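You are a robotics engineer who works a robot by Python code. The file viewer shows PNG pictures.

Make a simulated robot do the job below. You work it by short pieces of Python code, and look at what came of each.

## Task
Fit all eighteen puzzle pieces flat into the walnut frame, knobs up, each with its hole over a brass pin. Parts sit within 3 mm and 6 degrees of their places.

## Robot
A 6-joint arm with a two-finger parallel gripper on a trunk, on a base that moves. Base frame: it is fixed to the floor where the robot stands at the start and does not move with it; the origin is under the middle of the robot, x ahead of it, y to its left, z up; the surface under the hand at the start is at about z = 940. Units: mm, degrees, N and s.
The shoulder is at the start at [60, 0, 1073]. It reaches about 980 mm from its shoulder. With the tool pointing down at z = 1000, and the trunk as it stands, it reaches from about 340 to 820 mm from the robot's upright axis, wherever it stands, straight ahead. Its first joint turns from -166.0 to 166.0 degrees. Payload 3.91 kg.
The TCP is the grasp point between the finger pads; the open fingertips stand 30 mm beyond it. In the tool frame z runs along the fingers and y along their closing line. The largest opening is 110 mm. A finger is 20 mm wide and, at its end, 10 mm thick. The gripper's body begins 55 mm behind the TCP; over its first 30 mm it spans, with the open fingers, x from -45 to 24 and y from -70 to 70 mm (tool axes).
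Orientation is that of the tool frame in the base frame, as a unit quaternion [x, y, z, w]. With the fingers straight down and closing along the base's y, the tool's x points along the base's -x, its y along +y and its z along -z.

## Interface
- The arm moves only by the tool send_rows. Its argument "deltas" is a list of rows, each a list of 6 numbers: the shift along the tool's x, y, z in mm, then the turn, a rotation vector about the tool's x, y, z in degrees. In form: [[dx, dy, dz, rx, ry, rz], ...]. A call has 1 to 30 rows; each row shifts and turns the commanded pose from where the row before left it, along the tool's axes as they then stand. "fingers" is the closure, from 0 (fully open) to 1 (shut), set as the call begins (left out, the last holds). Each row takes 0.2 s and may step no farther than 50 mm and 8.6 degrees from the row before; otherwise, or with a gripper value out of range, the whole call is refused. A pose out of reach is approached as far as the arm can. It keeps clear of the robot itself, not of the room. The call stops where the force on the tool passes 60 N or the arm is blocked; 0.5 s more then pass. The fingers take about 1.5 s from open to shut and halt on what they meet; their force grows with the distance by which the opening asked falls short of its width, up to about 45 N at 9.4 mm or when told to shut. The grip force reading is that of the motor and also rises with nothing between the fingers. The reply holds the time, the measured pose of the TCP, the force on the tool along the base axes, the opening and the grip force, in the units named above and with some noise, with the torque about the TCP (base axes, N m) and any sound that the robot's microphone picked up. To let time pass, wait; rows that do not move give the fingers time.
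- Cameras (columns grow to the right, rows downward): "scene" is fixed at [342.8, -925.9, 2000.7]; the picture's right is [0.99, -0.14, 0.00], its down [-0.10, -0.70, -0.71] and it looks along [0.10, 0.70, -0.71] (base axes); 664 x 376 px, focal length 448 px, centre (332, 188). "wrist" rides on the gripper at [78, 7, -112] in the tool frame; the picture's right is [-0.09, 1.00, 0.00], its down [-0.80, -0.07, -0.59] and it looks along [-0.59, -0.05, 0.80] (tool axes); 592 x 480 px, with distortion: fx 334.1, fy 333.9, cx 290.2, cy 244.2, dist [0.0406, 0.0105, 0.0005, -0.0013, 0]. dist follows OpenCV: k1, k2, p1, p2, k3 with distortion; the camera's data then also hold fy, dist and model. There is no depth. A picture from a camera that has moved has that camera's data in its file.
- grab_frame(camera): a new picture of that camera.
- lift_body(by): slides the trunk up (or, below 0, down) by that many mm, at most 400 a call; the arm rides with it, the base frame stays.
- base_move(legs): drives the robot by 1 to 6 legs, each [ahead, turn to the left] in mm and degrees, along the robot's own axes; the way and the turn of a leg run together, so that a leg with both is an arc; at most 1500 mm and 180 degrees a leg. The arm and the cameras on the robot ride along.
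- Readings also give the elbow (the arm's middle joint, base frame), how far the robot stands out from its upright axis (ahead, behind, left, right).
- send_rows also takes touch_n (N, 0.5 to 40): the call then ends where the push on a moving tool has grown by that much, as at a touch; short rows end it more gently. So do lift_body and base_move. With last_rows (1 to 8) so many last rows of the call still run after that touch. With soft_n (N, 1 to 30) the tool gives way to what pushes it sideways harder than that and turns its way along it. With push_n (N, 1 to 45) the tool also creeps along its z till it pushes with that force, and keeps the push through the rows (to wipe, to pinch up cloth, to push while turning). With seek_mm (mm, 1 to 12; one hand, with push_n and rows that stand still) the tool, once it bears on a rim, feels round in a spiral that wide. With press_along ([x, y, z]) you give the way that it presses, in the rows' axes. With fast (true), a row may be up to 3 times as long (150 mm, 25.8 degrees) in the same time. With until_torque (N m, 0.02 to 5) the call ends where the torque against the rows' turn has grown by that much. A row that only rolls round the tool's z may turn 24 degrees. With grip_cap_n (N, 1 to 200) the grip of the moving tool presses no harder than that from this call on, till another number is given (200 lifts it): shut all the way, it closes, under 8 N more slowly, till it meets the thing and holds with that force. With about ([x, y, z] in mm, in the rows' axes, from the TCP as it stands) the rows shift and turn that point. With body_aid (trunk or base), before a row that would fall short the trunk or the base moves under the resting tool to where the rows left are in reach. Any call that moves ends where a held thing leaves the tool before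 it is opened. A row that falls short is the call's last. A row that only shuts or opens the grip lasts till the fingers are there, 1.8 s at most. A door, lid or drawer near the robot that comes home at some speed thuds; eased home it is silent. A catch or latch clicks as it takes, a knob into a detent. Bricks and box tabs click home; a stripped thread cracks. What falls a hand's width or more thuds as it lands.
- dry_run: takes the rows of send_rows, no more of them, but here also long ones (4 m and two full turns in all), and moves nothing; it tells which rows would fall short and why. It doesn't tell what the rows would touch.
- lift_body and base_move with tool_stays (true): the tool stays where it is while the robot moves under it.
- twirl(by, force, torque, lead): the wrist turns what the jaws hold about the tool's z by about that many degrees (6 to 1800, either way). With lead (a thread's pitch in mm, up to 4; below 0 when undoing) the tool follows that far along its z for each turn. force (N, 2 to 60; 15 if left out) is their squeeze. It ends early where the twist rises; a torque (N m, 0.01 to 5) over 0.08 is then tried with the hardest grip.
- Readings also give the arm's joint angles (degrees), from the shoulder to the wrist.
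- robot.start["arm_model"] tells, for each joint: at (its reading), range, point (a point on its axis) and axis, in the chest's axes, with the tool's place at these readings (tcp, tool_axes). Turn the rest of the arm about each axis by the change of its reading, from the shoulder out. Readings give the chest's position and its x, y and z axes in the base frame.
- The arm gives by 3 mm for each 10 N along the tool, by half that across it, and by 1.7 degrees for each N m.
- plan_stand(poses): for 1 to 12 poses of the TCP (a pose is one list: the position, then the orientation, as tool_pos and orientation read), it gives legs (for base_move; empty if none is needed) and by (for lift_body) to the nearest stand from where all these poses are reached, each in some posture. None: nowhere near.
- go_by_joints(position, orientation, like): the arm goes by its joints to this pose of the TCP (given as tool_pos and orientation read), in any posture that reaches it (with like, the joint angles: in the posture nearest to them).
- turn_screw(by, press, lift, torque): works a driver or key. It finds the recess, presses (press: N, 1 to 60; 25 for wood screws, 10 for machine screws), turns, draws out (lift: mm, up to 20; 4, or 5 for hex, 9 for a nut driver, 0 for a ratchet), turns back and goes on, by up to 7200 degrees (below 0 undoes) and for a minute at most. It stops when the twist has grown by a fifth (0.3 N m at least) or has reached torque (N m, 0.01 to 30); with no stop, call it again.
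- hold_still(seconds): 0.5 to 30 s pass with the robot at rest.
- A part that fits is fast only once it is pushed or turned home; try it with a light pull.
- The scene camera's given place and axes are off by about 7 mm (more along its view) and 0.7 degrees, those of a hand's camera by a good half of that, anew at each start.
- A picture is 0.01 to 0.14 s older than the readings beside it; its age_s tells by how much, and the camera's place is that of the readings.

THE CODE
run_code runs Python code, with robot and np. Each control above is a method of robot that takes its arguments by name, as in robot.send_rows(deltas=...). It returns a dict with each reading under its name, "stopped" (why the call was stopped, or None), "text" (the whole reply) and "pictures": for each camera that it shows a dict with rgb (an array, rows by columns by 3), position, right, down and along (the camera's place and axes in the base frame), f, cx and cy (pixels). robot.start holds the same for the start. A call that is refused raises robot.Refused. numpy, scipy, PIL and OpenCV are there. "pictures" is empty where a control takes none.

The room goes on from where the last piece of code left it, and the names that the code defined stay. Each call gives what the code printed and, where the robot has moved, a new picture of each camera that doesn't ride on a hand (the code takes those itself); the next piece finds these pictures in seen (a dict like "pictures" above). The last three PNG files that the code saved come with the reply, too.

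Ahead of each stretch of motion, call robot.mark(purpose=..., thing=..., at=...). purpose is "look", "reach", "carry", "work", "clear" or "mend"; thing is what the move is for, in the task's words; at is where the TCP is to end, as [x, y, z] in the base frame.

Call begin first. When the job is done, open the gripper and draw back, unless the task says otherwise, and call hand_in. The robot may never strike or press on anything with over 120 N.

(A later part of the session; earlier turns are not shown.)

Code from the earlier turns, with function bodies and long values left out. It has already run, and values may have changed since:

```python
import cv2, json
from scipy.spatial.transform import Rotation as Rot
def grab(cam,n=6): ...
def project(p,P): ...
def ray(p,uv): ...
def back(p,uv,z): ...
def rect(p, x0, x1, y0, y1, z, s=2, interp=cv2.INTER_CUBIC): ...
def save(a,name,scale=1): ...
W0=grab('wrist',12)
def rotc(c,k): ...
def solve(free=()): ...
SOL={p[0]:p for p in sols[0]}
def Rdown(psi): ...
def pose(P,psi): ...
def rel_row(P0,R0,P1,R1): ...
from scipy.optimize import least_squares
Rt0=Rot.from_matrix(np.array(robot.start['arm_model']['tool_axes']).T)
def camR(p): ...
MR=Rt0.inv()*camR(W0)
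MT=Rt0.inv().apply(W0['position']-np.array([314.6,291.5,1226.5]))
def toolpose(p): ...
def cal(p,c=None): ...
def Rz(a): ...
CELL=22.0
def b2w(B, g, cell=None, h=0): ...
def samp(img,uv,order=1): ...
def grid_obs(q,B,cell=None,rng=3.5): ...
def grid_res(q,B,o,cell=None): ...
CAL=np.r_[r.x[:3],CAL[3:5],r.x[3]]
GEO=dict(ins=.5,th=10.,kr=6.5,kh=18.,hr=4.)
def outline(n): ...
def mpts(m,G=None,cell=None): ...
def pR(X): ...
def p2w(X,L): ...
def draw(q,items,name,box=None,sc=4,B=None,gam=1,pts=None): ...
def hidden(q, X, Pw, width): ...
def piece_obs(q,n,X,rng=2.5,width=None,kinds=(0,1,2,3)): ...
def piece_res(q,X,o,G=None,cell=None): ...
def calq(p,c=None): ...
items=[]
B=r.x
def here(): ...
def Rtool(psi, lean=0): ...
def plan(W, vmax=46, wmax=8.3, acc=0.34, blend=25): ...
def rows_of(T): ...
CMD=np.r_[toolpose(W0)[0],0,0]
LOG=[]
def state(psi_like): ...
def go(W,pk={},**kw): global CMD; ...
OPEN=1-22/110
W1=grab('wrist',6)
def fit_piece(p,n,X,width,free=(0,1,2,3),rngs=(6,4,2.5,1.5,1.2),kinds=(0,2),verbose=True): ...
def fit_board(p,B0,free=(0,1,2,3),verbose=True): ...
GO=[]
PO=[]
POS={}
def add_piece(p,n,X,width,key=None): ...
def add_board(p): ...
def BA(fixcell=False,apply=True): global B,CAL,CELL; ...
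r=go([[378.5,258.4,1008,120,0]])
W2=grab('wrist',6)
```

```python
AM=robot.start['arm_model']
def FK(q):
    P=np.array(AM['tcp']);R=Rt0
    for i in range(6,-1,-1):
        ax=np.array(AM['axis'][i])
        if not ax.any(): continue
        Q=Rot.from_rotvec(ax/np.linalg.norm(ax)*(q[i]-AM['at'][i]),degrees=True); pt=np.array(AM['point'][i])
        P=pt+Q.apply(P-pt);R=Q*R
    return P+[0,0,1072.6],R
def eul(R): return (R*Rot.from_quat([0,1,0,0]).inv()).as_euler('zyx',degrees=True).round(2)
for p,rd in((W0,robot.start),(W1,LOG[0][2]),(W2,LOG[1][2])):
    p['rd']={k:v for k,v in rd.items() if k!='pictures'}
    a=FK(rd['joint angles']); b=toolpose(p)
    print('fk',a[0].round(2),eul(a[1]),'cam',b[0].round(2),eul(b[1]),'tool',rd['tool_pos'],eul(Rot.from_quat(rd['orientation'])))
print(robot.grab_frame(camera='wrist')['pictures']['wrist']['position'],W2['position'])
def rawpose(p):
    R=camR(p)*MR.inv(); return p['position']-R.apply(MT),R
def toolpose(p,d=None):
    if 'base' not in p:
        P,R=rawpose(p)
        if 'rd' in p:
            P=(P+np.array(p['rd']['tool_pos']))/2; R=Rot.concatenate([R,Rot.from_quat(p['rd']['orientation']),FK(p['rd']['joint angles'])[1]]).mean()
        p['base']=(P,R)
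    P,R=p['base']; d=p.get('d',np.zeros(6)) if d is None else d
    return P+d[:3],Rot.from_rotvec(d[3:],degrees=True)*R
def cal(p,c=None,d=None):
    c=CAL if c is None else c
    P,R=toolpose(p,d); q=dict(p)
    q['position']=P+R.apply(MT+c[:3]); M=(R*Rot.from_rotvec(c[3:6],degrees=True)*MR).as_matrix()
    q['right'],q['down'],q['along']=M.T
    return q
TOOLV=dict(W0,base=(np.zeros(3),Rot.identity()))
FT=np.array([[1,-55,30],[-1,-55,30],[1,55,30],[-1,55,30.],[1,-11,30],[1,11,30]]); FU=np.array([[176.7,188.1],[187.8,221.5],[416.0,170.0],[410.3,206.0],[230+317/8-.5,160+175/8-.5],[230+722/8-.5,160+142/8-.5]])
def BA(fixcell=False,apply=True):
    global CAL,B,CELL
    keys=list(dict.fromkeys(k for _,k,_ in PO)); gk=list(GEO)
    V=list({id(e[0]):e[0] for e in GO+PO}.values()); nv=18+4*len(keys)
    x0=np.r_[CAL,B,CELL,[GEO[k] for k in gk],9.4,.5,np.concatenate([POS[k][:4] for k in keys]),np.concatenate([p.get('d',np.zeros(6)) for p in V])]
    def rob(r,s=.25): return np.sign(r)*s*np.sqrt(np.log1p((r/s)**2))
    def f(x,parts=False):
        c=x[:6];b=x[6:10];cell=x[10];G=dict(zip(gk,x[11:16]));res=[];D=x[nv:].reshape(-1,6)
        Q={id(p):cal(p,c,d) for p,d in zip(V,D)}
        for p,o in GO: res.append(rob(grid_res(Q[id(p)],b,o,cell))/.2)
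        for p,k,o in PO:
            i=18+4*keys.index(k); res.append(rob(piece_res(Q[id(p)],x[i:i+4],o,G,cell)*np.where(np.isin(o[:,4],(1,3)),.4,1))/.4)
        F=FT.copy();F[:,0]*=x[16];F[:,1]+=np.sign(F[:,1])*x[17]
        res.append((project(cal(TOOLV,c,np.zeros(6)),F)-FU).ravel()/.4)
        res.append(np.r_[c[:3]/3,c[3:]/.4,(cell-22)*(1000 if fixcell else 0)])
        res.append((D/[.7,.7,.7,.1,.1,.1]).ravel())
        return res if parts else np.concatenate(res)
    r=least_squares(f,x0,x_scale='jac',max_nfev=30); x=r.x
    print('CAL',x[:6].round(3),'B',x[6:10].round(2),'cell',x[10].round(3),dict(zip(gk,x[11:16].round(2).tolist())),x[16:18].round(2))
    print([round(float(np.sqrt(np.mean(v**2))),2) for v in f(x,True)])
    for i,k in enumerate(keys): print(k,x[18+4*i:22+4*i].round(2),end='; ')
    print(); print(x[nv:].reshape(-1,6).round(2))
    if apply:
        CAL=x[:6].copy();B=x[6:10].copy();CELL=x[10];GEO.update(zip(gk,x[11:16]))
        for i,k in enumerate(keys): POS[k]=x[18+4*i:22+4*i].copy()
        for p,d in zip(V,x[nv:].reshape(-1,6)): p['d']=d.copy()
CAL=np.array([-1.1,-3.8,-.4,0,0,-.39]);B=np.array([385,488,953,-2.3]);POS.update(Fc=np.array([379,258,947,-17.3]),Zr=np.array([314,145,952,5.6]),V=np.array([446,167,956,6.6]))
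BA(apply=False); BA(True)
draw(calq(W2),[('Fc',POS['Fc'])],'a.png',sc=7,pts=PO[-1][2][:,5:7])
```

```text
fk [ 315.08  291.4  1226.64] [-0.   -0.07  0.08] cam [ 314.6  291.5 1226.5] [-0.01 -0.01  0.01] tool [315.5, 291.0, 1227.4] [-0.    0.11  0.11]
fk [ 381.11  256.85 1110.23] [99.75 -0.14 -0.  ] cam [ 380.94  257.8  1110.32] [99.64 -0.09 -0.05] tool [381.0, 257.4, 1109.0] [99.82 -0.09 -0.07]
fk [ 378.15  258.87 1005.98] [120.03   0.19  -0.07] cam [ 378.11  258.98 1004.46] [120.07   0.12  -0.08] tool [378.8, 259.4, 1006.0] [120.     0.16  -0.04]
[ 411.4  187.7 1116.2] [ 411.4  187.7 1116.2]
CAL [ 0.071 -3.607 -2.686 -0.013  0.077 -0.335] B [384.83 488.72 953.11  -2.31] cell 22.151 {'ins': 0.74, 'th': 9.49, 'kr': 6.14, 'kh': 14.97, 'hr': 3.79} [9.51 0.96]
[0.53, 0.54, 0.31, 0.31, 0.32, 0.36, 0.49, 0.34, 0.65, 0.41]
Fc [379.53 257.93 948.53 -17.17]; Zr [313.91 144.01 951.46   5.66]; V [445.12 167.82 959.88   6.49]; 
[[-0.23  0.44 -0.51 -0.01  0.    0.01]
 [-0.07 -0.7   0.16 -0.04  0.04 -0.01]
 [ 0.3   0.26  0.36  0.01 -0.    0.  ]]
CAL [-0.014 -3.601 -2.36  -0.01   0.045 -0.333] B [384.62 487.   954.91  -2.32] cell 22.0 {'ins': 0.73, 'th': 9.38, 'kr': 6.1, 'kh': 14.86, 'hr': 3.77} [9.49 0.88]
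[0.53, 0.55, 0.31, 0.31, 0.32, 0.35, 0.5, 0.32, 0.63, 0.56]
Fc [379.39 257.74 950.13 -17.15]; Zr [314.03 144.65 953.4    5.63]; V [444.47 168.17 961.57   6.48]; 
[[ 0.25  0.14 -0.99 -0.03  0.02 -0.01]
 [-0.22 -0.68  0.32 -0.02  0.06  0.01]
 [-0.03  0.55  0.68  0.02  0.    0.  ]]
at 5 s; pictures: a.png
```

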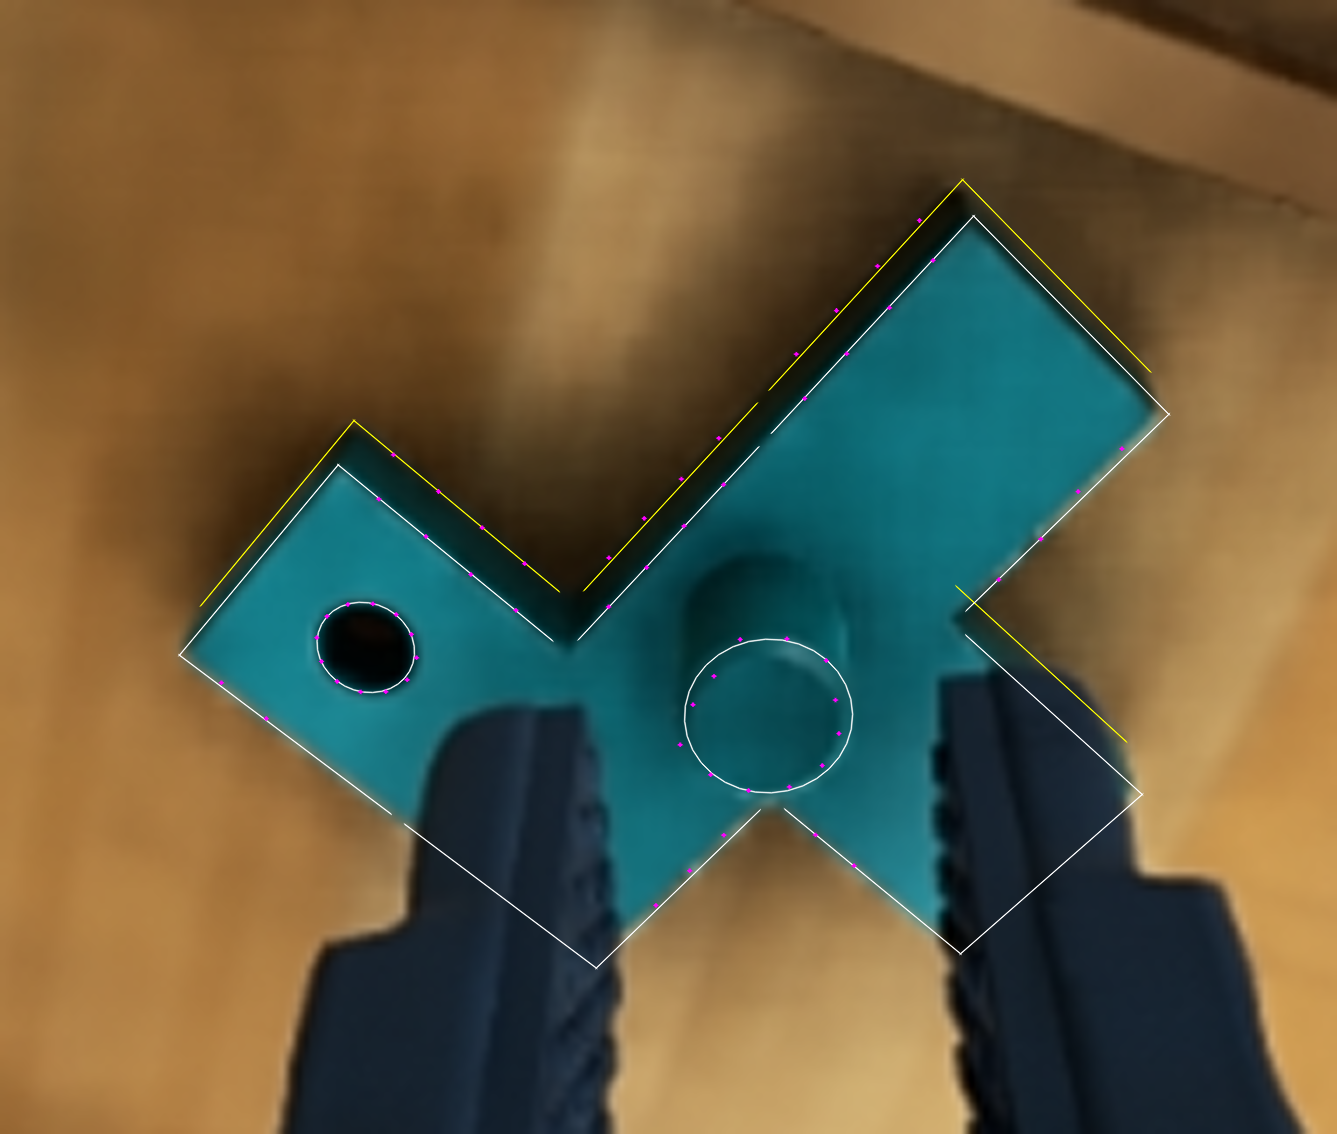

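```python
def state_of(P,R,psi_like):
    y=R.apply([0,1,0]); psi=np.degrees(np.arctan2(-y[0],y[1])); psi=psi_like+(psi-psi_like+180)%360-180
    z=Rot.from_euler('z',-psi,degrees=True).apply(R.apply([0,0,1]))
    return np.r_[P,psi,np.degrees(np.arctan2(z[0],-z[2]))],np.degrees(np.arcsin(z[1]))
VIEWS=[W0,W1,W2]
def view(r,n=5):
    p=grab('wrist',n); p['rd']={k:v for k,v in r.items() if k!='pictures'}; VIEWS.append(p); return p
def go(W,pk={},**kw):
    global CMD
    T=plan([CMD]+[list(w) for w in W],**pk); rows=rows_of(T)
    for i in range(0,len(rows),30):
        r=robot.send_rows(deltas=rows[i:i+30],**kw)
        if r['stopped']: break
    p=view(r); st,roll=state_of(*toolpose(p),T[-1][3]); p['cmd']=T[-1]; p['from']=T[0]
    print('rows',len(rows),'t',r['clock'],'stop',r['stopped'],'at',st.round(2),'err',(st-T[-1]).round(2),round(roll,2),'F',r['force'],'w',r['grip_width'],r['finger_force'],[l for l in r['text'].split('\n') if 'sound' in l or 'heard' in l])
    CMD=T[-1].copy() if not r['stopped'] else st
    return p
def fingers(f,**kw):
    r=robot.send_rows(deltas=[[0]*6],fingers=f,**kw); p=view(r); st,roll=state_of(*toolpose(p),CMD[3])
    print('fingers t',r['clock'],r['stopped'],'at',st.round(2),round(roll,2),'F',r['force'],'w',r['grip_width'],r['finger_force'])
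    return p
def intool(p,X):
    P,R=toolpose(p); Q=R.inv()*Rot.from_matrix(pR(X))
    return R.inv().apply(X[:3]-P),Q
def showrel(p,X):
    t,Q=intool(p,X); print('   in tool',t.round(2),(Rot.from_quat([0,1,0,0])*Q).as_euler('zyx',degrees=True).round(2))
X,o=fit_piece(W2,'Fc',POS['Fc'],22); showrel(W2,X)
CMD=state_of(*toolpose(W2),120)[0]; CMD[4]=0; print(CMD)
W3=go([[POS['Fc'][0],POS['Fc'][1],982.6,CMD[3],0]],touch_n=5)
X,o=fit_piece(W3,'Fc',POS['Fc'],22); showrel(W3,X)
t,_=intool(W3,X)
if np.hypot(t[0],t[1])<2 and 31<t[2]<34.5:
    W4=fingers(1.0,grip_cap_n=30); print(W4['rd']['text'])
    X,o=fit_piece(W4,'Fc',X,12); showrel(W4,X)
draw(calq(VIEWS[-1]),[('Fc',X)],'a.png',sc=6,pts=o[:,5:7]);
```

```text
fit Fc [379.16 258.62 948.25 -17.2 ] n 37 res 0.121 0.268
   in tool [ 1.37 -0.24 57.65] [-137.23    0.04   -0.16]
[ 378.42775646  259.739787   1005.90769081  120.0353261     0.        ]
rows 2 t 6.4 stop None at [379.87 256.88 984.03 119.95  -0.  ] err [ 0.48 -0.85  1.43 -0.09 -0.  ] 0.12 F [-0.3, -0.1, -0.4] w 22.2 0.2 []
 fit Fc [379.06 257.36 947.93 -17.26] n 25 res 0.147 0.306
   in tool [-0.81  0.39 36.1 ] [-137.21   -0.     -0.12]
at 6 s; pictures: scene, a.png
```

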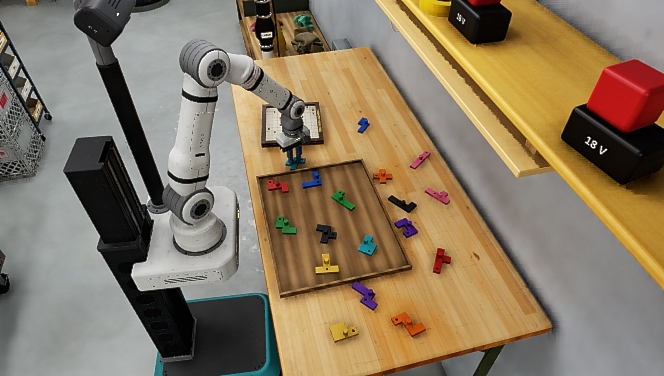

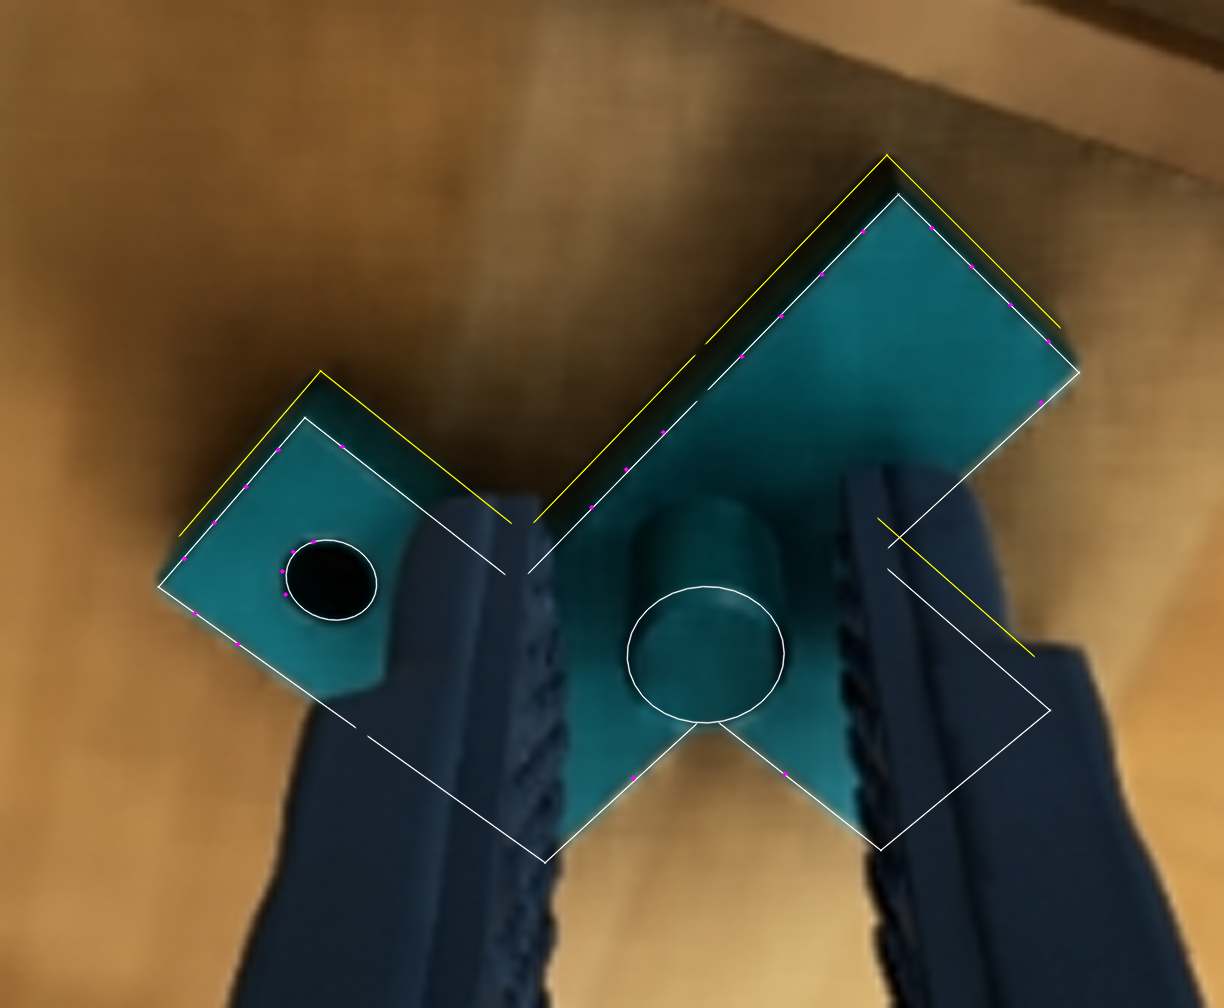

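```python
CMD=W2['cmd']+(W3['cmd']-W3['from']); print(CMD)
W4=go([CMD+[0,0,-3,0,0]],fingers=1.0,grip_cap_n=30); print(W4['rd']['text'])
X,o=fit_piece(W4,'Fc',X,12); showrel(W4,X)
draw(calq(VIEWS[-1]),[('Fc',X)],'a.png',box=[190,410,120,310],sc=6,pts=o[:,5:7]);
```

```text
Traceback (most recent call last):
  File "code14", line 2, in <module>
    CMD=W2['cmd']+(W3['cmd']-W3['from']); print(CMD)
        ~~^^^^^^^
KeyError: 'cmd'
at 6 s; pictures: none, as the robot has not moved
```

```python
W1['cmd']=LOG[0][0];W2['cmd']=LOG[1][0]
CMD=W2['cmd']+(W3['cmd']-W3['from']); print(CMD)
W4=go([CMD+[0,0,-3,0,0]],fingers=1.0,grip_cap_n=30); print(W4['rd']['text'])
X,o=fit_piece(W4,'Fc',X,12); showrel(W4,X)
draw(calq(VIEWS[-1]),[('Fc',X)],'a.png',box=[190,410,120,310],sc=6,pts=o[:,5:7]);
```

```text
[379.46448612 256.39719362 984.69230919 120.           0.        ]
rows 1 t 7.3 stop None at [380.2  257.16 981.58 119.95   0.  ] err [ 0.74  0.76 -0.11 -0.05  0.  ] 0.14 F [-0.1, -0.2, 3.4] w 11.6 26.0 []
clock: 7.3
tool_pos: [380.1, 257.0, 982.4]
orientation: [0.866, -0.5, -0.001, 0.001]
force: [-0.1, -0.2, 3.4]
ft_torque: [-0.05, 0.05, -0.02]
grip_width: 11.6
finger_force: 26.0
joint angles: [-38.7, 15.8, 0.0, 124.4, 0.1, 39.9, -81.3]
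elbow: [172.5, 92.7, 1445.9]
joints allow a turn about the tool's z of: [250.0, -90.0]
trunk travel left (down, up): [-498.0, 112.0]
robot x, y, heading: [1.1, -1.4, 0.0]
stands out: [441.0, 260.0, 316.0, 263.0]
chest position: [1.7, -0.1, 1072.7]
chest axes: [[1.0, 0.0, 0.0001], [0.0, 1.0, 0.0001], [-0.0001, -0.0001, 1.0]]
 fit Fc [379.47 258.31 947.74 -17.25] n 29 res 0.147 0.266
   in tool [-1.37 -0.03 33.84] [-137.2     0.     -0.14]
at 7 s; pictures: scene, a.png
```

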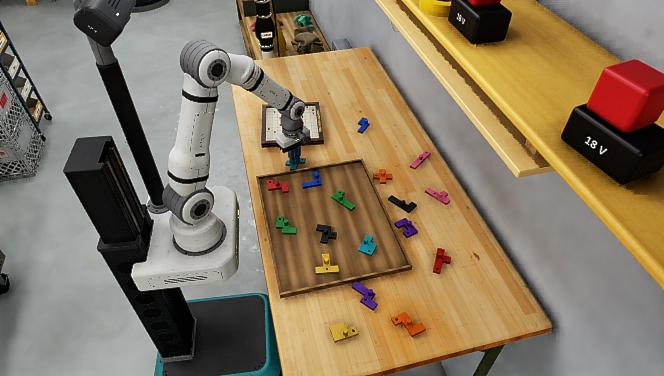

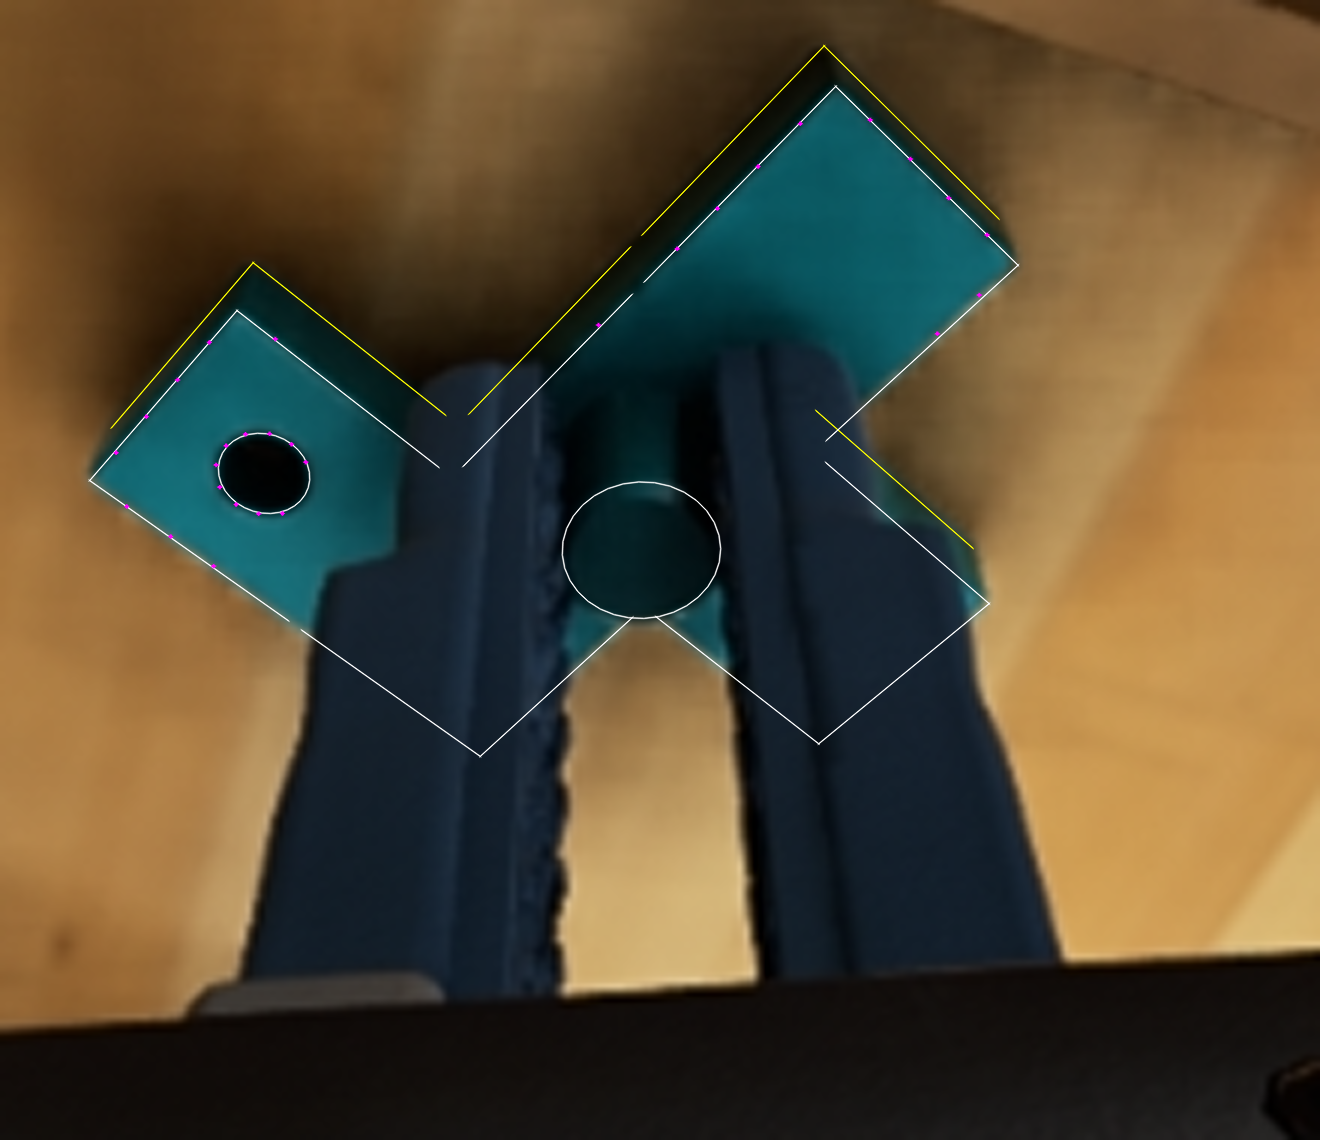

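```python
def mk(polys):
    m=np.zeros((480,592),np.uint8)
    for p in polys: cv2.fillPoly(m,[np.round((np.array(p)-.5)*16).astype(np.int32)],1,cv2.LINE_8,4)
    return cv2.dilate(m,np.ones((3,3),np.uint8))
body=[(0,365),(66,301),(205,291),(207,283),(540,270),(592,330),(592,480),(0,480)]
MASK={'shut':mk([np.array([(545,362),(490,362),(440,372),(410,410),(395,550),(330,572),(305,740),(240,975),(562,995),(570,700),(562,450)])/6+[190,120],np.array([(718,347),(800,338),(835,355),(860,400),(882,520),(950,530),(985,700),(1065,965),(760,985),(722,600)])/6+[190,120],body]),
'open':mk([np.array([(317,175),(230,172),(165,195),(130,290),(115,425),(15,450),(-30,700),(-130,1000),(320,1015),(358,430)])/8+[230,160],np.array([(722,142),(840,130),(900,170),(948,368),(1045,378),(1110,600),(1240,950),(805,965),(715,240)])/8+[230,160],body])}
hidden_geo=hidden
def hidden(q,X,Pw,width):
    if width is None or width>30: return hidden_geo(q,X,Pw,width)
    h=hidden_geo(q,X,Pw,None); m=MASKD['shut' if width<16 else 'open']; uv=np.round(project(q,Pw)).astype(int)
    return h|(m[uv[:,1],uv[:,0]]>0)
MASKD={k:cv2.dilate(m,cv2.getStructuringElement(cv2.MORPH_ELLIPSE,(5,5))) for k,m in MASK.items()}
def target(n,Bd=None):
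    Bd=B if Bd is None else Bd
    return np.r_[b2w(Bd,SOL[n][2],h=GEO['th']),SOL[n][1]*90+Bd[3]]
wrap=lambda a:(a+180)%360-180
def fromtool(p,t,Q):
    P,R=toolpose(p); M=R*Q; x=M.apply([1,0,0]); yaw=np.degrees(np.arctan2(x[1],x[0]))
    return np.r_[P+R.apply(t),yaw,(M*Rot.from_euler('z',-yaw,degrees=True)).as_rotvec(degrees=True)[:2]]
Xg,o=fit_piece(W4,'Fc',X,12); HT,HQ=intool(W4,Xg); showrel(W4,Xg)
T=target('Fc'); psi=CMD[3]+wrap(T[3]-Xg[3]); Pp=T[:3]-Rtool(psi).apply(HT); print(T,psi,Pp)
robot.mark(purpose='carry',thing='cyan F puzzle piece',at=Pp.tolist())
W5=go([[CMD[0],CMD[1],1050,CMD[3],0],[Pp[0],Pp[1],1060,psi,0],[Pp[0],Pp[1],Pp[2]+20,psi,0]])
Xh,o=fit_piece(W5,'Fc',fromtool(W5,HT,HQ),12); showrel(W5,Xh)
Bv,og=fit_board(W5,B); print(target('Fc',Bv)-Xh[:4])
draw(calq(W5),[('Fc',Xh)],'a.png',box=[0,592,0,310],sc=3,pts=np.vstack([o[:,5:7],og[:,2:4]]));
```

```text
fit Fc [379.42 258.34 947.62 -17.22] n 34 res 0.131 0.257
   in tool [-1.41 -0.   33.96] [-137.17    0.     -0.14]
[361.29575605 454.91519288 964.29137211 267.67587185] 44.89558451369055 [360.29592956 453.92329963 998.25247218]
rows 14 t 10.5 stop None at [ 360.52  453.32 1018.05   45.16    0.12] err [ 0.23 -0.61 -0.21  0.27  0.12] -0.08 F [0.9, 0.3, -1.0] w 11.6 25.9 []
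 fit Fc [360.89 453.63 985.25 -91.92  -0.08  -0.24] n 33 res 0.149 0.325
   in tool [-0.42  0.01 32.8 ] [-137.08    0.     -0.14]
 board [384.48 487.65 953.56  -2.34] d [-0.14  0.66 -1.35 -0.01] n 176 res 0.077
[  0.25358227   1.94838178 -22.30851656 359.58159908]
at 11 s; pictures: scene, a.png
```

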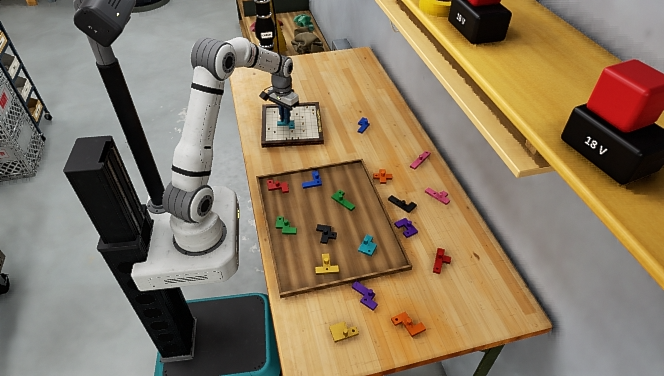

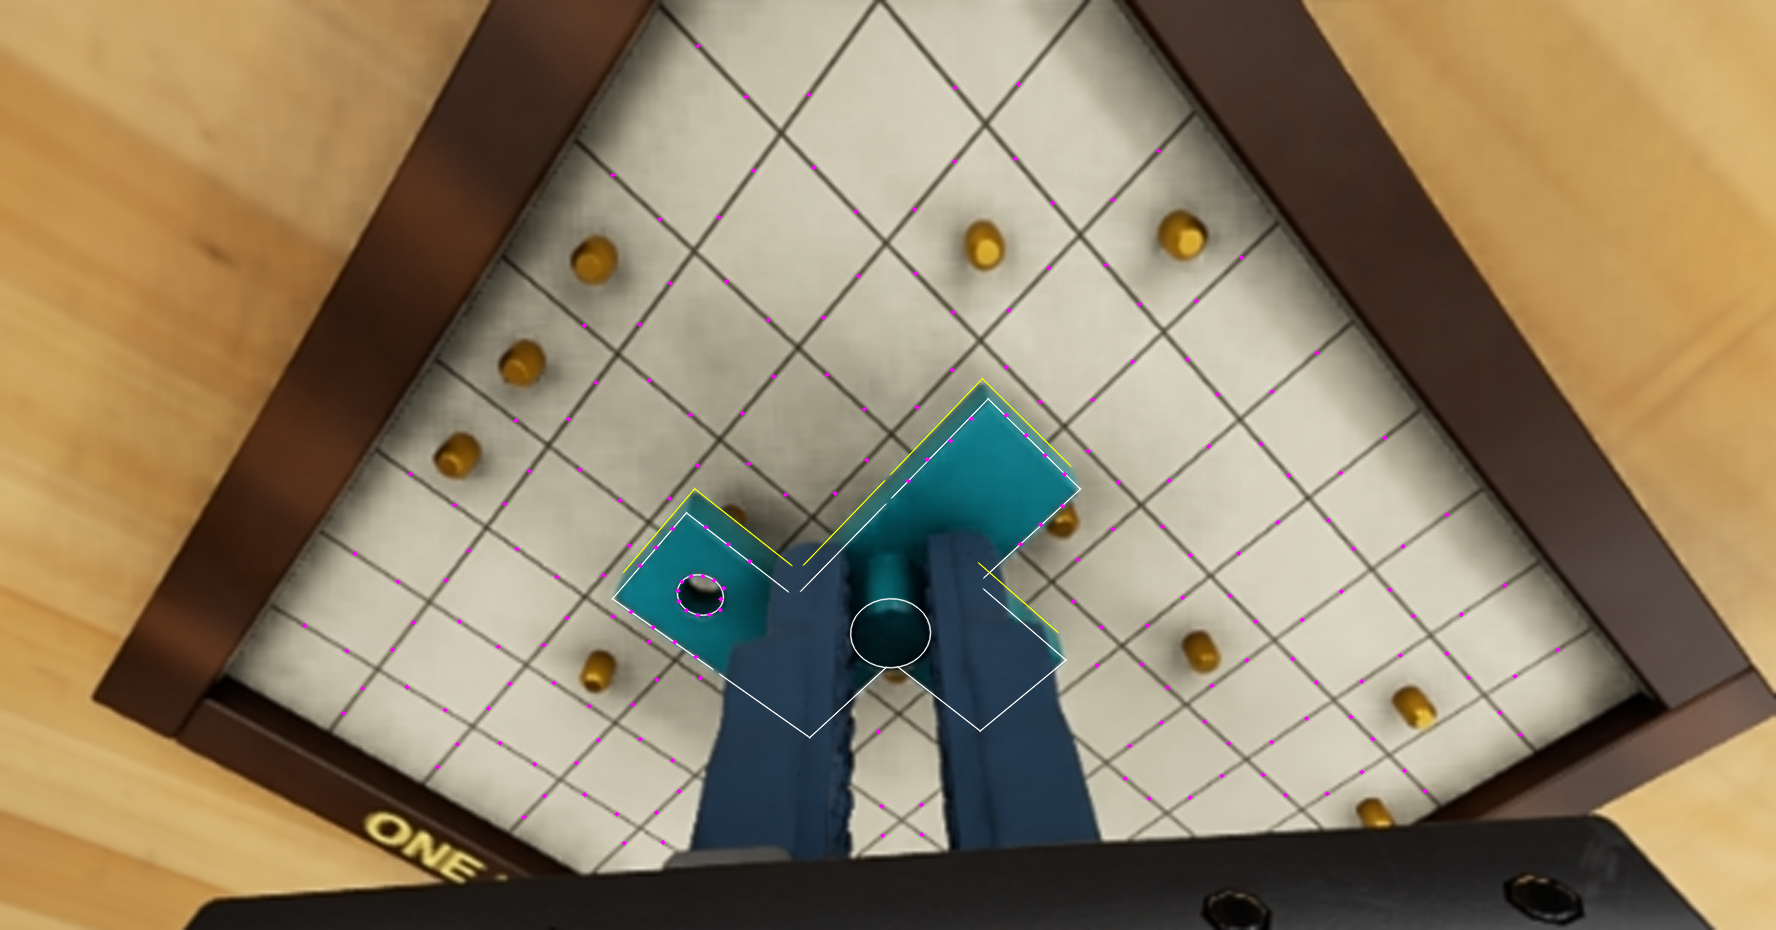

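```python
a=draw(calq(W5),[],None,box=[195,370,115,240],sc=7)
b=draw(calq(W4),[],None,box=[195,370,115,240],sc=7,gam=.7)
save(np.vstack([a,b]),'a.png')
import matplotlib; matplotlib.use('Agg'); import matplotlib.pyplot as plt
```

```text
Traceback (most recent call last):
  File "code17", line 5, in <module>
    import matplotlib; matplotlib.use('Agg'); import matplotlib.pyplot as plt
    ^^^^^^^^^^^^^^^^^
ModuleNotFoundError: No module named 'matplotlib'
at 11 s; pictures: a.png
```

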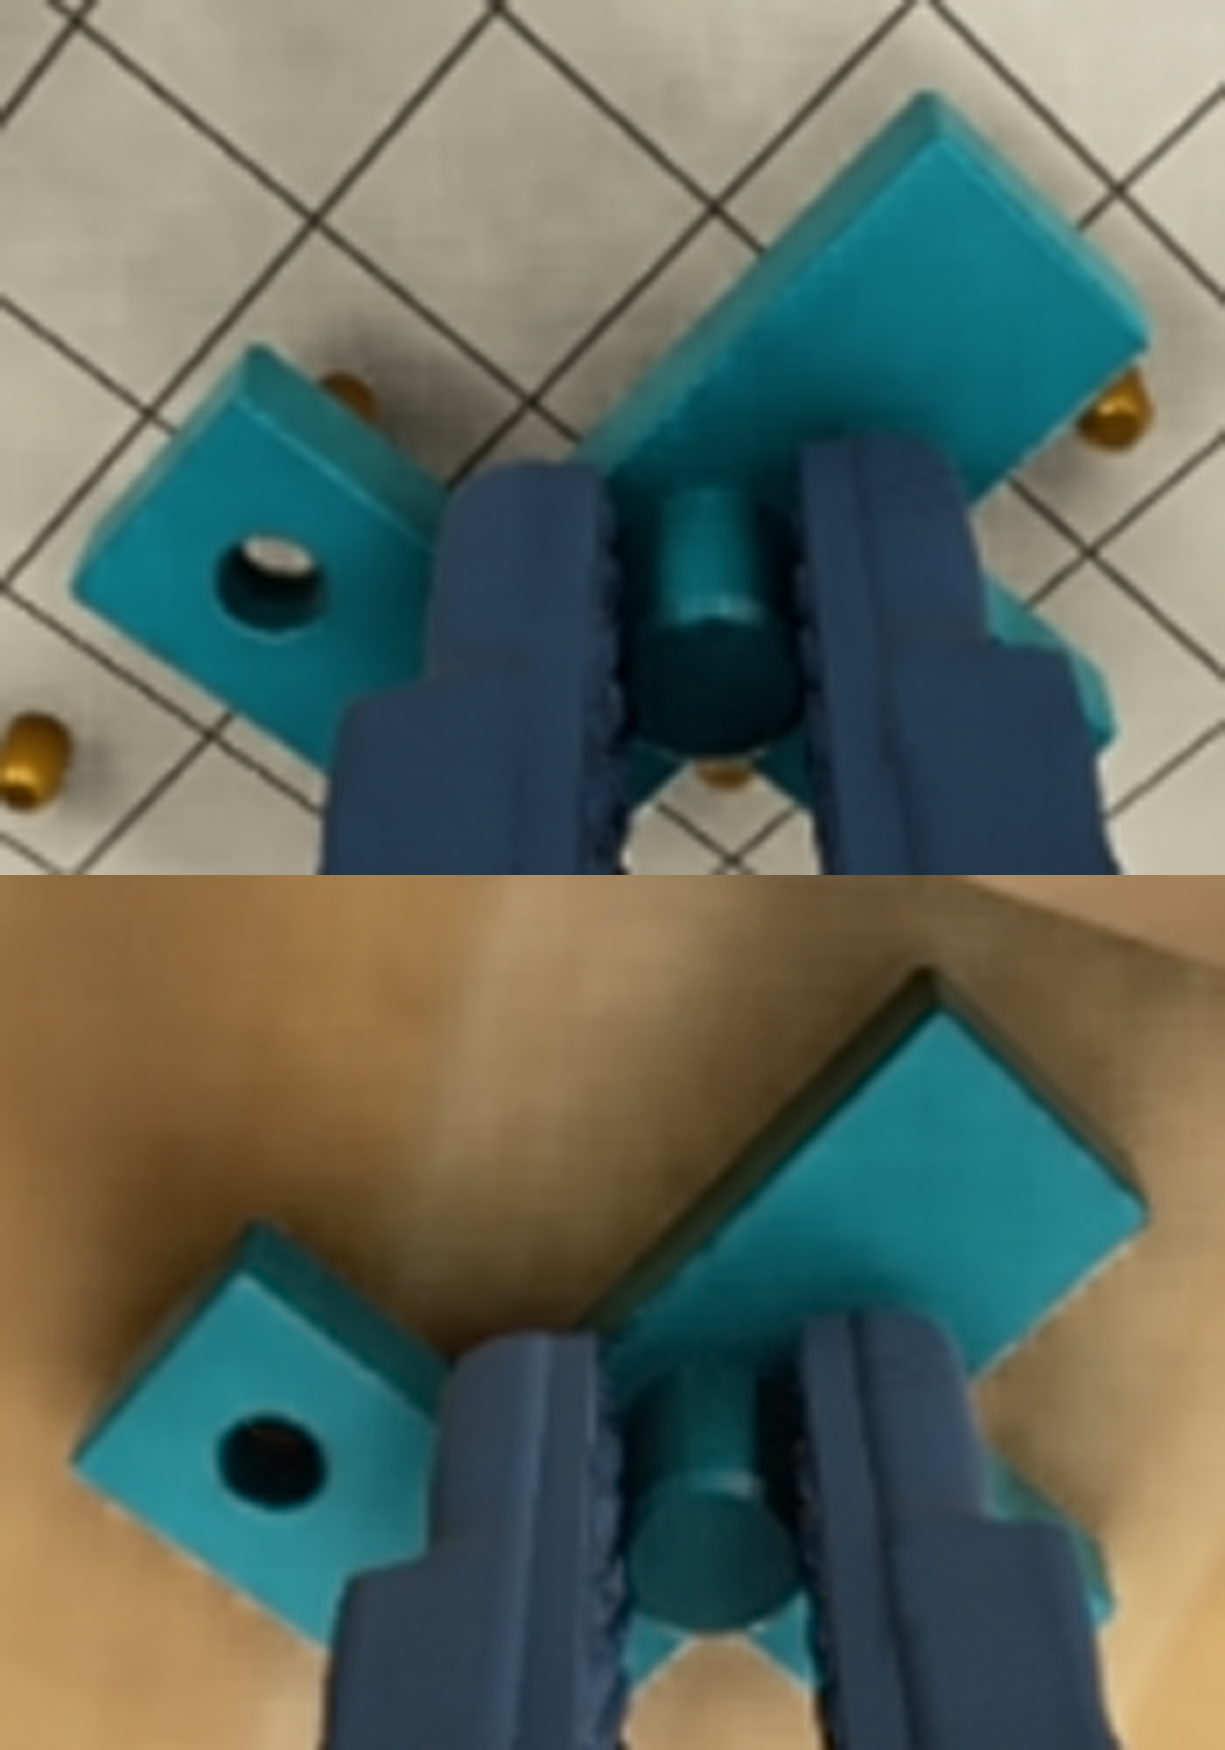

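```python
GEO['insf']=1.0
def mpts(m,G=None,cell=None):
    G=GEO if G is None else G; cell=CELL if cell is None else cell
    k=m[...,4].astype(int)
    off=np.array([-G['ins'],-G['ins'],G['hr'],G['kr'],-G['insf']])[k]; z=np.array([0,-G['th'],0,G['kh'],0])[k]
    return np.concatenate([m[...,:2]*cell+m[...,2:4]*off[...,None],z[...,None]],-1)
piece_obs0=piece_obs
def piece_obs(q,n,X,rng=2.5,width=None,kinds=(0,2,4)):
    o=piece_obs0(q,n,X,rng,width,tuple({0 if k==4 else k for k in kinds}))
    o[(o[:,4]==0)&(o[:,10]>0),4]=4
    return o[np.isin(o[:,4],kinds)]
def piece_res(q,X,o,G=None,cell=None): return ((project(q,p2w(X,mpts(o[:,:5],G,cell)))-o[:,5:7])*o[:,7:9]).sum(1)*np.minimum(1,o[:,9]/14)
TRAY={'Zr','V','Lg','W','Fk','Pc','T'}; ZS=np.array([948.5,955.])
lvl=lambda k:int(k.split('_')[0] in TRAY)
def rob(r,s=.3): return np.sign(r)*s*np.sqrt(np.log1p((r/s)**2))
def BA(fixcell=None,apply=True,verbose=False):
    global CAL,B,CELL,ZS
    from scipy.sparse import lil_matrix
    keys=list(dict.fromkeys(k for _,k,_ in PO)); gk=['ins','th','hr','insf']
    V=list({id(e[0]):e[0] for e in GO+PO}.values()); vi={id(p):i for i,p in enumerate(V)}; n0=19; nv=n0+3*len(keys)
    x0=np.r_[CAL,B,CELL,[GEO[k] for k in gk],9.4,.8,ZS,np.concatenate([POS[k][[0,1,3]] for k in keys]),np.concatenate([p.get('d',np.zeros(6)) for p in V])]
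    blocks=[]
    vs=lambda p:list(range(nv+6*vi[id(p)],nv+6*vi[id(p)]+6))
    for p,o in GO: blocks.append((list(range(11))+vs(p),lambda x,p=p,o=o:rob(grid_res(cal(p,x[:6],x[vs(p)]),x[6:10],o,x[10]))/.2))
    for p,k,o in PO:
        i=n0+3*keys.index(k)
        blocks.append((list(range(6))+list(range(10,15))+[17+lvl(k),i,i+1,i+2]+vs(p),lambda x,p=p,o=o,i=i,k=k:rob(piece_res(cal(p,x[:6],x[vs(p)]),np.r_[x[i:i+2],x[17+lvl(k)],x[i+2]],o,dict(GEO,**dict(zip(gk,x[11:15]))),x[10]))/.4))
    def ff(x):
        F=FT.copy();F[:,0]*=x[15];F[:,1]+=np.sign(F[:,1])*x[16]
        return np.r_[(project(cal(TOOLV,x[:6],np.zeros(6)),F)-FU).ravel()/.4,x[:3]/3,x[3:6]/.4,(x[10]-fixcell)*1000 if fixcell else 0,(x[16]-.7)/.3]
    blocks.append((list(range(6))+[10,15,16],ff))
    for p in V: blocks.append((vs(p),lambda x,p=p:x[vs(p)]/[.45,.45,.45,.06,.06,.06]))
    x=x0.copy()
    for it in range(8):
        H=np.zeros((len(x),len(x)));g=np.zeros(len(x));rs=[]
        for idx,f in blocks:
            r0=f(x);J=np.empty((len(r0),len(idx)));rs.append(r0)
            for a,j in enumerate(idx):
                y=x.copy();y[j]+=1e-4;J[:,a]=(f(y)-r0)/1e-4
            H[np.ix_(idx,idx)]+=J.T@J; g[idx]+=J.T@r0
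        dx=-np.linalg.solve(H+1e-6*np.eye(len(x)),g); c0_=sum((r**2).sum() for r in rs); s=1
        while s>.02 and sum((f(x+s*dx)**2).sum() for _,f in blocks)>c0_: s/=2
        x+=s*dx
        if abs(dx).max()<.01: break
    sd=np.sqrt(np.diag(np.linalg.inv(H+1e-6*np.eye(len(x)))))
    print('CAL',x[:6].round(3),'B',x[6:10].round(2),'cell',x[10].round(3),dict(zip(gk,x[11:15].round(2).tolist())),x[15:19].round(2),'\nsd',sd[:19].round(2))
    if verbose:
        print([round(float(np.sqrt(np.mean(v**2))),2) for v in rs]); print(x[nv:].reshape(-1,6).round(2))
    if apply:
        CAL=x[:6].copy();B=x[6:10].copy();CELL=x[10];GEO.update(zip(gk,x[11:15]));ZS=x[17:19].copy()
        for i,k in enumerate(keys): POS[k]=np.r_[x[n0+3*i:n0+3*i+2],ZS[lvl(k)],x[n0+3*i+2]]
        for p,d in zip(V,x[nv:].reshape(-1,6)): p['d']=d.copy()
PO.clear()
for n in('Fc','Zr','V'): add_piece(W0,n,POS[n],110)
for p in(W1,W2,W3): add_piece(p,'Fc',POS['Fc'],22)
add_piece(W4,'Fc',POS['Fc'],12,'Fc_g')
X,o=fit_piece(dict(W4,rgb=W5['rgb']),'Fc',POS['Fc_g'],12,kinds=(0,1)); PO.append((W4,'Fc_g',o))
add_board(W5)
BA(22,False);BA(verbose=True)
draw(calq(dict(W4,rgb=W5['rgb'])),[('Fc',POS['Fc_g'])],'a.png',sc=6,pts=o[:,5:7]); showrel(W4,POS['Fc_g'])
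```

```text
fit Fc [379.86 257.61 949.14 -17.22] n 40 res 0.101 0.142
 fit Zr [313.95 144.6  953.67   5.42] n 32 res 0.071 0.119
 fit V [449.14 164.81 953.54   6.35] n 15 res 0.049 0.109
 fit Fc [379.38 258.49 948.24 -17.15] n 36 res 0.07 0.12
 fit Fc [379.27 258.81 947.67 -16.99] n 25 res 0.131 0.296
 fit Fc [379.28 257.42 947.8  -16.97] n 21 res 0.167 0.271
 fit Fc [379.59 258.13 947.75 -16.91] n 18 res 0.181 0.207
 fit Fc [381.46 258.43 948.67 -20.3 ] n 21 res 0.327 0.483
 board [384.48 487.65 953.56  -2.34] d [-0.14  0.66 -1.35 -0.01] n 176 res 0.077
CAL [-0.055 -3.631 -2.45  -0.014  0.076 -0.342] B [384.45 487.19 954.08  -2.34] cell 22.0 {'ins': 0.8, 'th': 10.03, 'hr': 3.84, 'insf': 0.74} [  9.5    0.88 948.74 953.6 ] 
sd [0.25 0.2  0.38 0.04 0.05 0.09 0.35 0.26 0.46 0.09 0.   0.06 0.42 0.04 0.05 0.1  0.12 0.46 1.29]
CAL [ 0.165 -3.613 -2.944 -0.027  0.098 -0.323] B [384.76 488.64 952.76  -2.35] cell 22.166 {'ins': 0.85, 'th': 10.22, 'hr': 3.87, 'insf': 0.75} [  9.54   1.01 947.9  952.1 ] 
sd [0.26 0.2  0.4  0.04 0.05 0.09 0.36 0.43 0.55 0.09 0.04 0.06 0.42 0.04 0.05 0.1  0.13 0.5  1.35]
[0.55, 0.58, 0.36, 0.39, 0.32, 0.48, 0.38, 0.45, 0.48, 0.42, 1.12, 0.57, 0.83, 0.9, 0.5, 0.34, 0.47, 0.41]
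[[-0.29  0.23 -0.82 -0.02  0.   -0.01]
 [-0.21 -0.9  -0.11 -0.04  0.03  0.  ]
 [-0.08  0.53  0.06  0.02 -0.01  0.01]
 [ 0.22 -0.12  0.24  0.   -0.01  0.01]
 [ 0.4   0.29  0.18  0.    0.   -0.  ]
 [ 0.    0.    0.46 -0.    0.    0.  ]]
   in tool [-1.5  -0.04 34.14] [-137.1     0.     -0.15]
at 11 s; pictures: a.png
```

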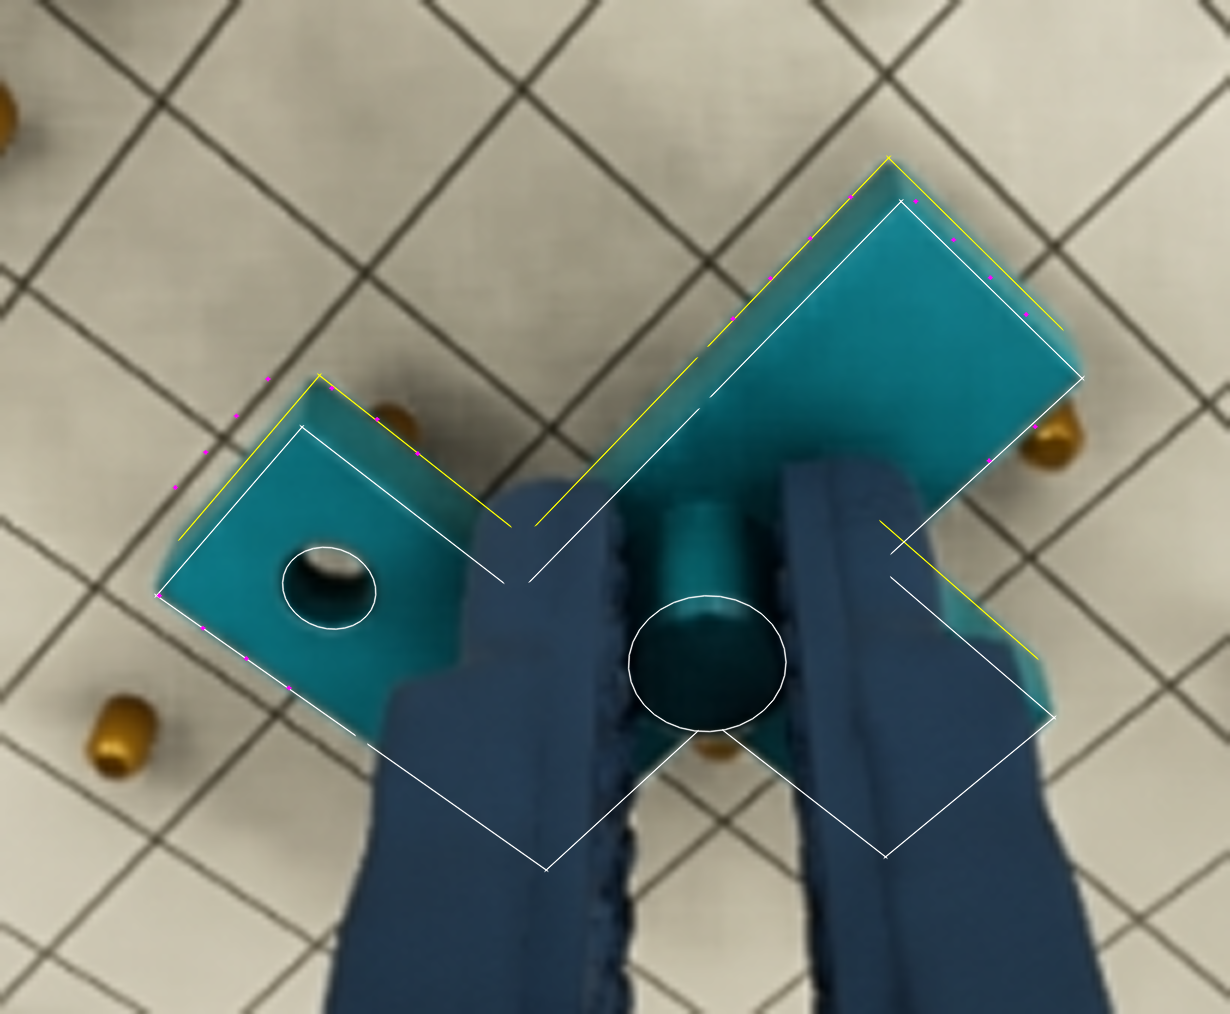

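```python
fit_piece.__defaults__=((0,1,2,3),(6,4,2.5,1.5,1.2),(0,2,4),True)
PO.clear()
for n in('Fc','Zr','V'): add_piece(W0,n,POS[n],110)
for p in(W1,W2,W3): add_piece(p,'Fc',POS['Fc'],22)
add_piece(W4,'Fc',POS['Fc'],12,'Fc_g')
o=piece_obs(calq(dict(W4,rgb=W5['rgb'])),'Fc',POS['Fc_g'],1.5,12,(0,1)); PO.append((W4,'Fc_g',o))
BA(22,False);BA(verbose=True)
draw(calq(dict(W4,rgb=W5['rgb'])),[('Fc',POS['Fc_g'])],'a.png',sc=6,pts=o[:,5:7]); showrel(W4,POS['Fc_g'])
for p,k,o in PO[-3:]:
    r=piece_res(calq(p),POS[k],o); print([(kk,r[o[:,4]==kk].round(1).tolist()) for kk in(0,1,2,4)])
HT,HQ=intool(W4,POS['Fc_g']); Xh=fromtool(W5,HT,HQ); Bv,og=fit_board(W5,B); print(Xh,target('Fc',Bv)-Xh[:4])
for p in VIEWS[1:]: print((state_of(*toolpose(p),p['cmd'][3])[0]-p['cmd']).round(2), (FK(p['rd']['joint angles'])[0]-toolpose(p)[0]).round(2),(rawpose(p)[0]-toolpose(p)[0]).round(2),(p['rd']['tool_pos']-toolpose(p)[0]).round(2))
```

```text
fit Fc [379.41 257.67 948.15 -17.16] n 52 res 0.109 0.161
 fit Zr [313.53 143.94 951.71   5.61] n 44 res 0.081 0.131
 fit V [447.74 165.55 954.31   6.52] n 35 res 0.199 0.201
 fit Fc [379.35 258.04 947.26 -17.22] n 44 res 0.138 0.155
 fit Fc [379.32 258.16 947.06 -17.24] n 41 res 0.08 0.208
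 fit Fc [379.4  257.82 947.76 -17.15] n 37 res 0.183 0.222
 fit Fc [379.33 258.53 947.64 -17.22] n 34 res 0.11 0.171
CAL [-0.04  -3.622 -2.449 -0.011  0.071 -0.343] B [384.45 487.2  954.11  -2.34] cell 22.0 {'ins': 0.78, 'th': 10.48, 'hr': 3.84, 'insf': 0.77} [  9.5    0.88 948.76 953.61] 
sd [0.25 0.2  0.38 0.04 0.05 0.09 0.35 0.26 0.46 0.09 0.   0.06 0.47 0.04 0.05 0.1  0.12 0.46 1.29]
CAL [ 0.172 -3.603 -2.926 -0.023  0.093 -0.325] B [384.75 488.6  952.84  -2.35] cell 22.16 {'ins': 0.82, 'th': 10.65, 'hr': 3.86, 'insf': 0.79} [  9.54   1.01 947.95 952.2 ] 
sd [0.26 0.2  0.4  0.04 0.05 0.09 0.36 0.43 0.55 0.09 0.04 0.06 0.47 0.04 0.05 0.1  0.13 0.5  1.35]
[0.55, 0.58, 0.36, 0.37, 0.33, 0.48, 0.38, 0.46, 0.48, 0.45, 0.6, 0.56, 0.83, 0.89, 0.49, 0.49, 0.48, 0.21]
[[-0.28  0.25 -0.82 -0.02  0.   -0.01]
 [-0.21 -0.87 -0.12 -0.04  0.03  0.01]
 [-0.07  0.51  0.1   0.02 -0.    0.01]
 [ 0.22 -0.2   0.45  0.   -0.01  0.01]
 [ 0.37  0.33  0.17  0.01  0.   -0.01]
 [ 0.    0.    0.23  0.01  0.    0.  ]]
   in tool [-1.33  0.04 33.86] [-137.19    0.01   -0.14]
[(0, [0.3, 0.3, 0.2, 0.1, 0.3, 0.1, 0.2, 0.5, 0.4]), (1, []), (2, [-0.2, -0.3, -0.4, -0.1, -0.1, -0.3, -0.1, 0.2, 0.3, 0.1, -0.0]), (4, [-0.4, -0.3, -0.1, 0.2, 0.1, 0.0, 0.2, -0.4, 0.2, 0.2, 0.2, 0.2, -0.1, -0.1, -0.1, 0.0])]
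[(0, [0.0, 0.2, 0.3, 0.2, 0.6, 0.6]), (1, []), (2, [0.0, -0.1, -0.2, -0.1, -0.0, -0.2, -0.2, -0.2, 0.1, 0.1, 0.0, -0.0]), (4, [-0.3, 0.0, 0.1, 0.2, 0.3, -0.3, -0.2, -0.3, 0.0, 0.0, 0.1, -0.0, 0.3, 0.3, 0.1, 0.2])]
[(0, [-0.0, -0.0, 0.1, 0.1, 0.8, -0.3]), (1, [0.1, 0.0, -0.4, -0.6, -0.5, -0.5, 0.4, 0.4, 0.9, 0.1, 0.1, -0.1, -0.1, -0.0, -0.3, -0.3, -0.2]), (2, []), (4, [])]
 board [384.75 488.6  952.84  -2.35] d [ 0. -0.  0. -0.] n 176 res 0.074
[361.44602285 454.82045454 984.28272376 -92.01529844  -0.0632002   -0.23781892] [ -0.19651006   1.47714765 -20.79461316 359.66906696]
[ 0.76 -1.27 -0.46 -0.26 -0.09] [0.35 0.12 0.68] [0.18 1.07 0.78] [ 0.24  0.67 -0.54]
[ 0.17  0.6  -2.32  0.04  0.02] [-0.52 -0.13  0.3 ] [-0.56 -0.01 -1.22] [0.13 0.4  0.32]
[ 0.85 -0.52  1.6  -0.09  0.01] [-0.22  0.38 -0.  ] [-0.2  -0.94 -0.55] [-0.54  0.29  0.2 ]
[ 0.74  0.76  0.12 -0.05  0.01] [ 0.23 -0.16  0.49] [ 0.1   0.16 -1.05] [-0.1  -0.16  0.59]
[ 0.16 -0.1  -0.11  0.27  0.13] [ 0.07 -0.31  0.81] [-1.21 -1.09 -0.45] [1.34 0.08 0.26]
at 11 s; pictures: a.png
```

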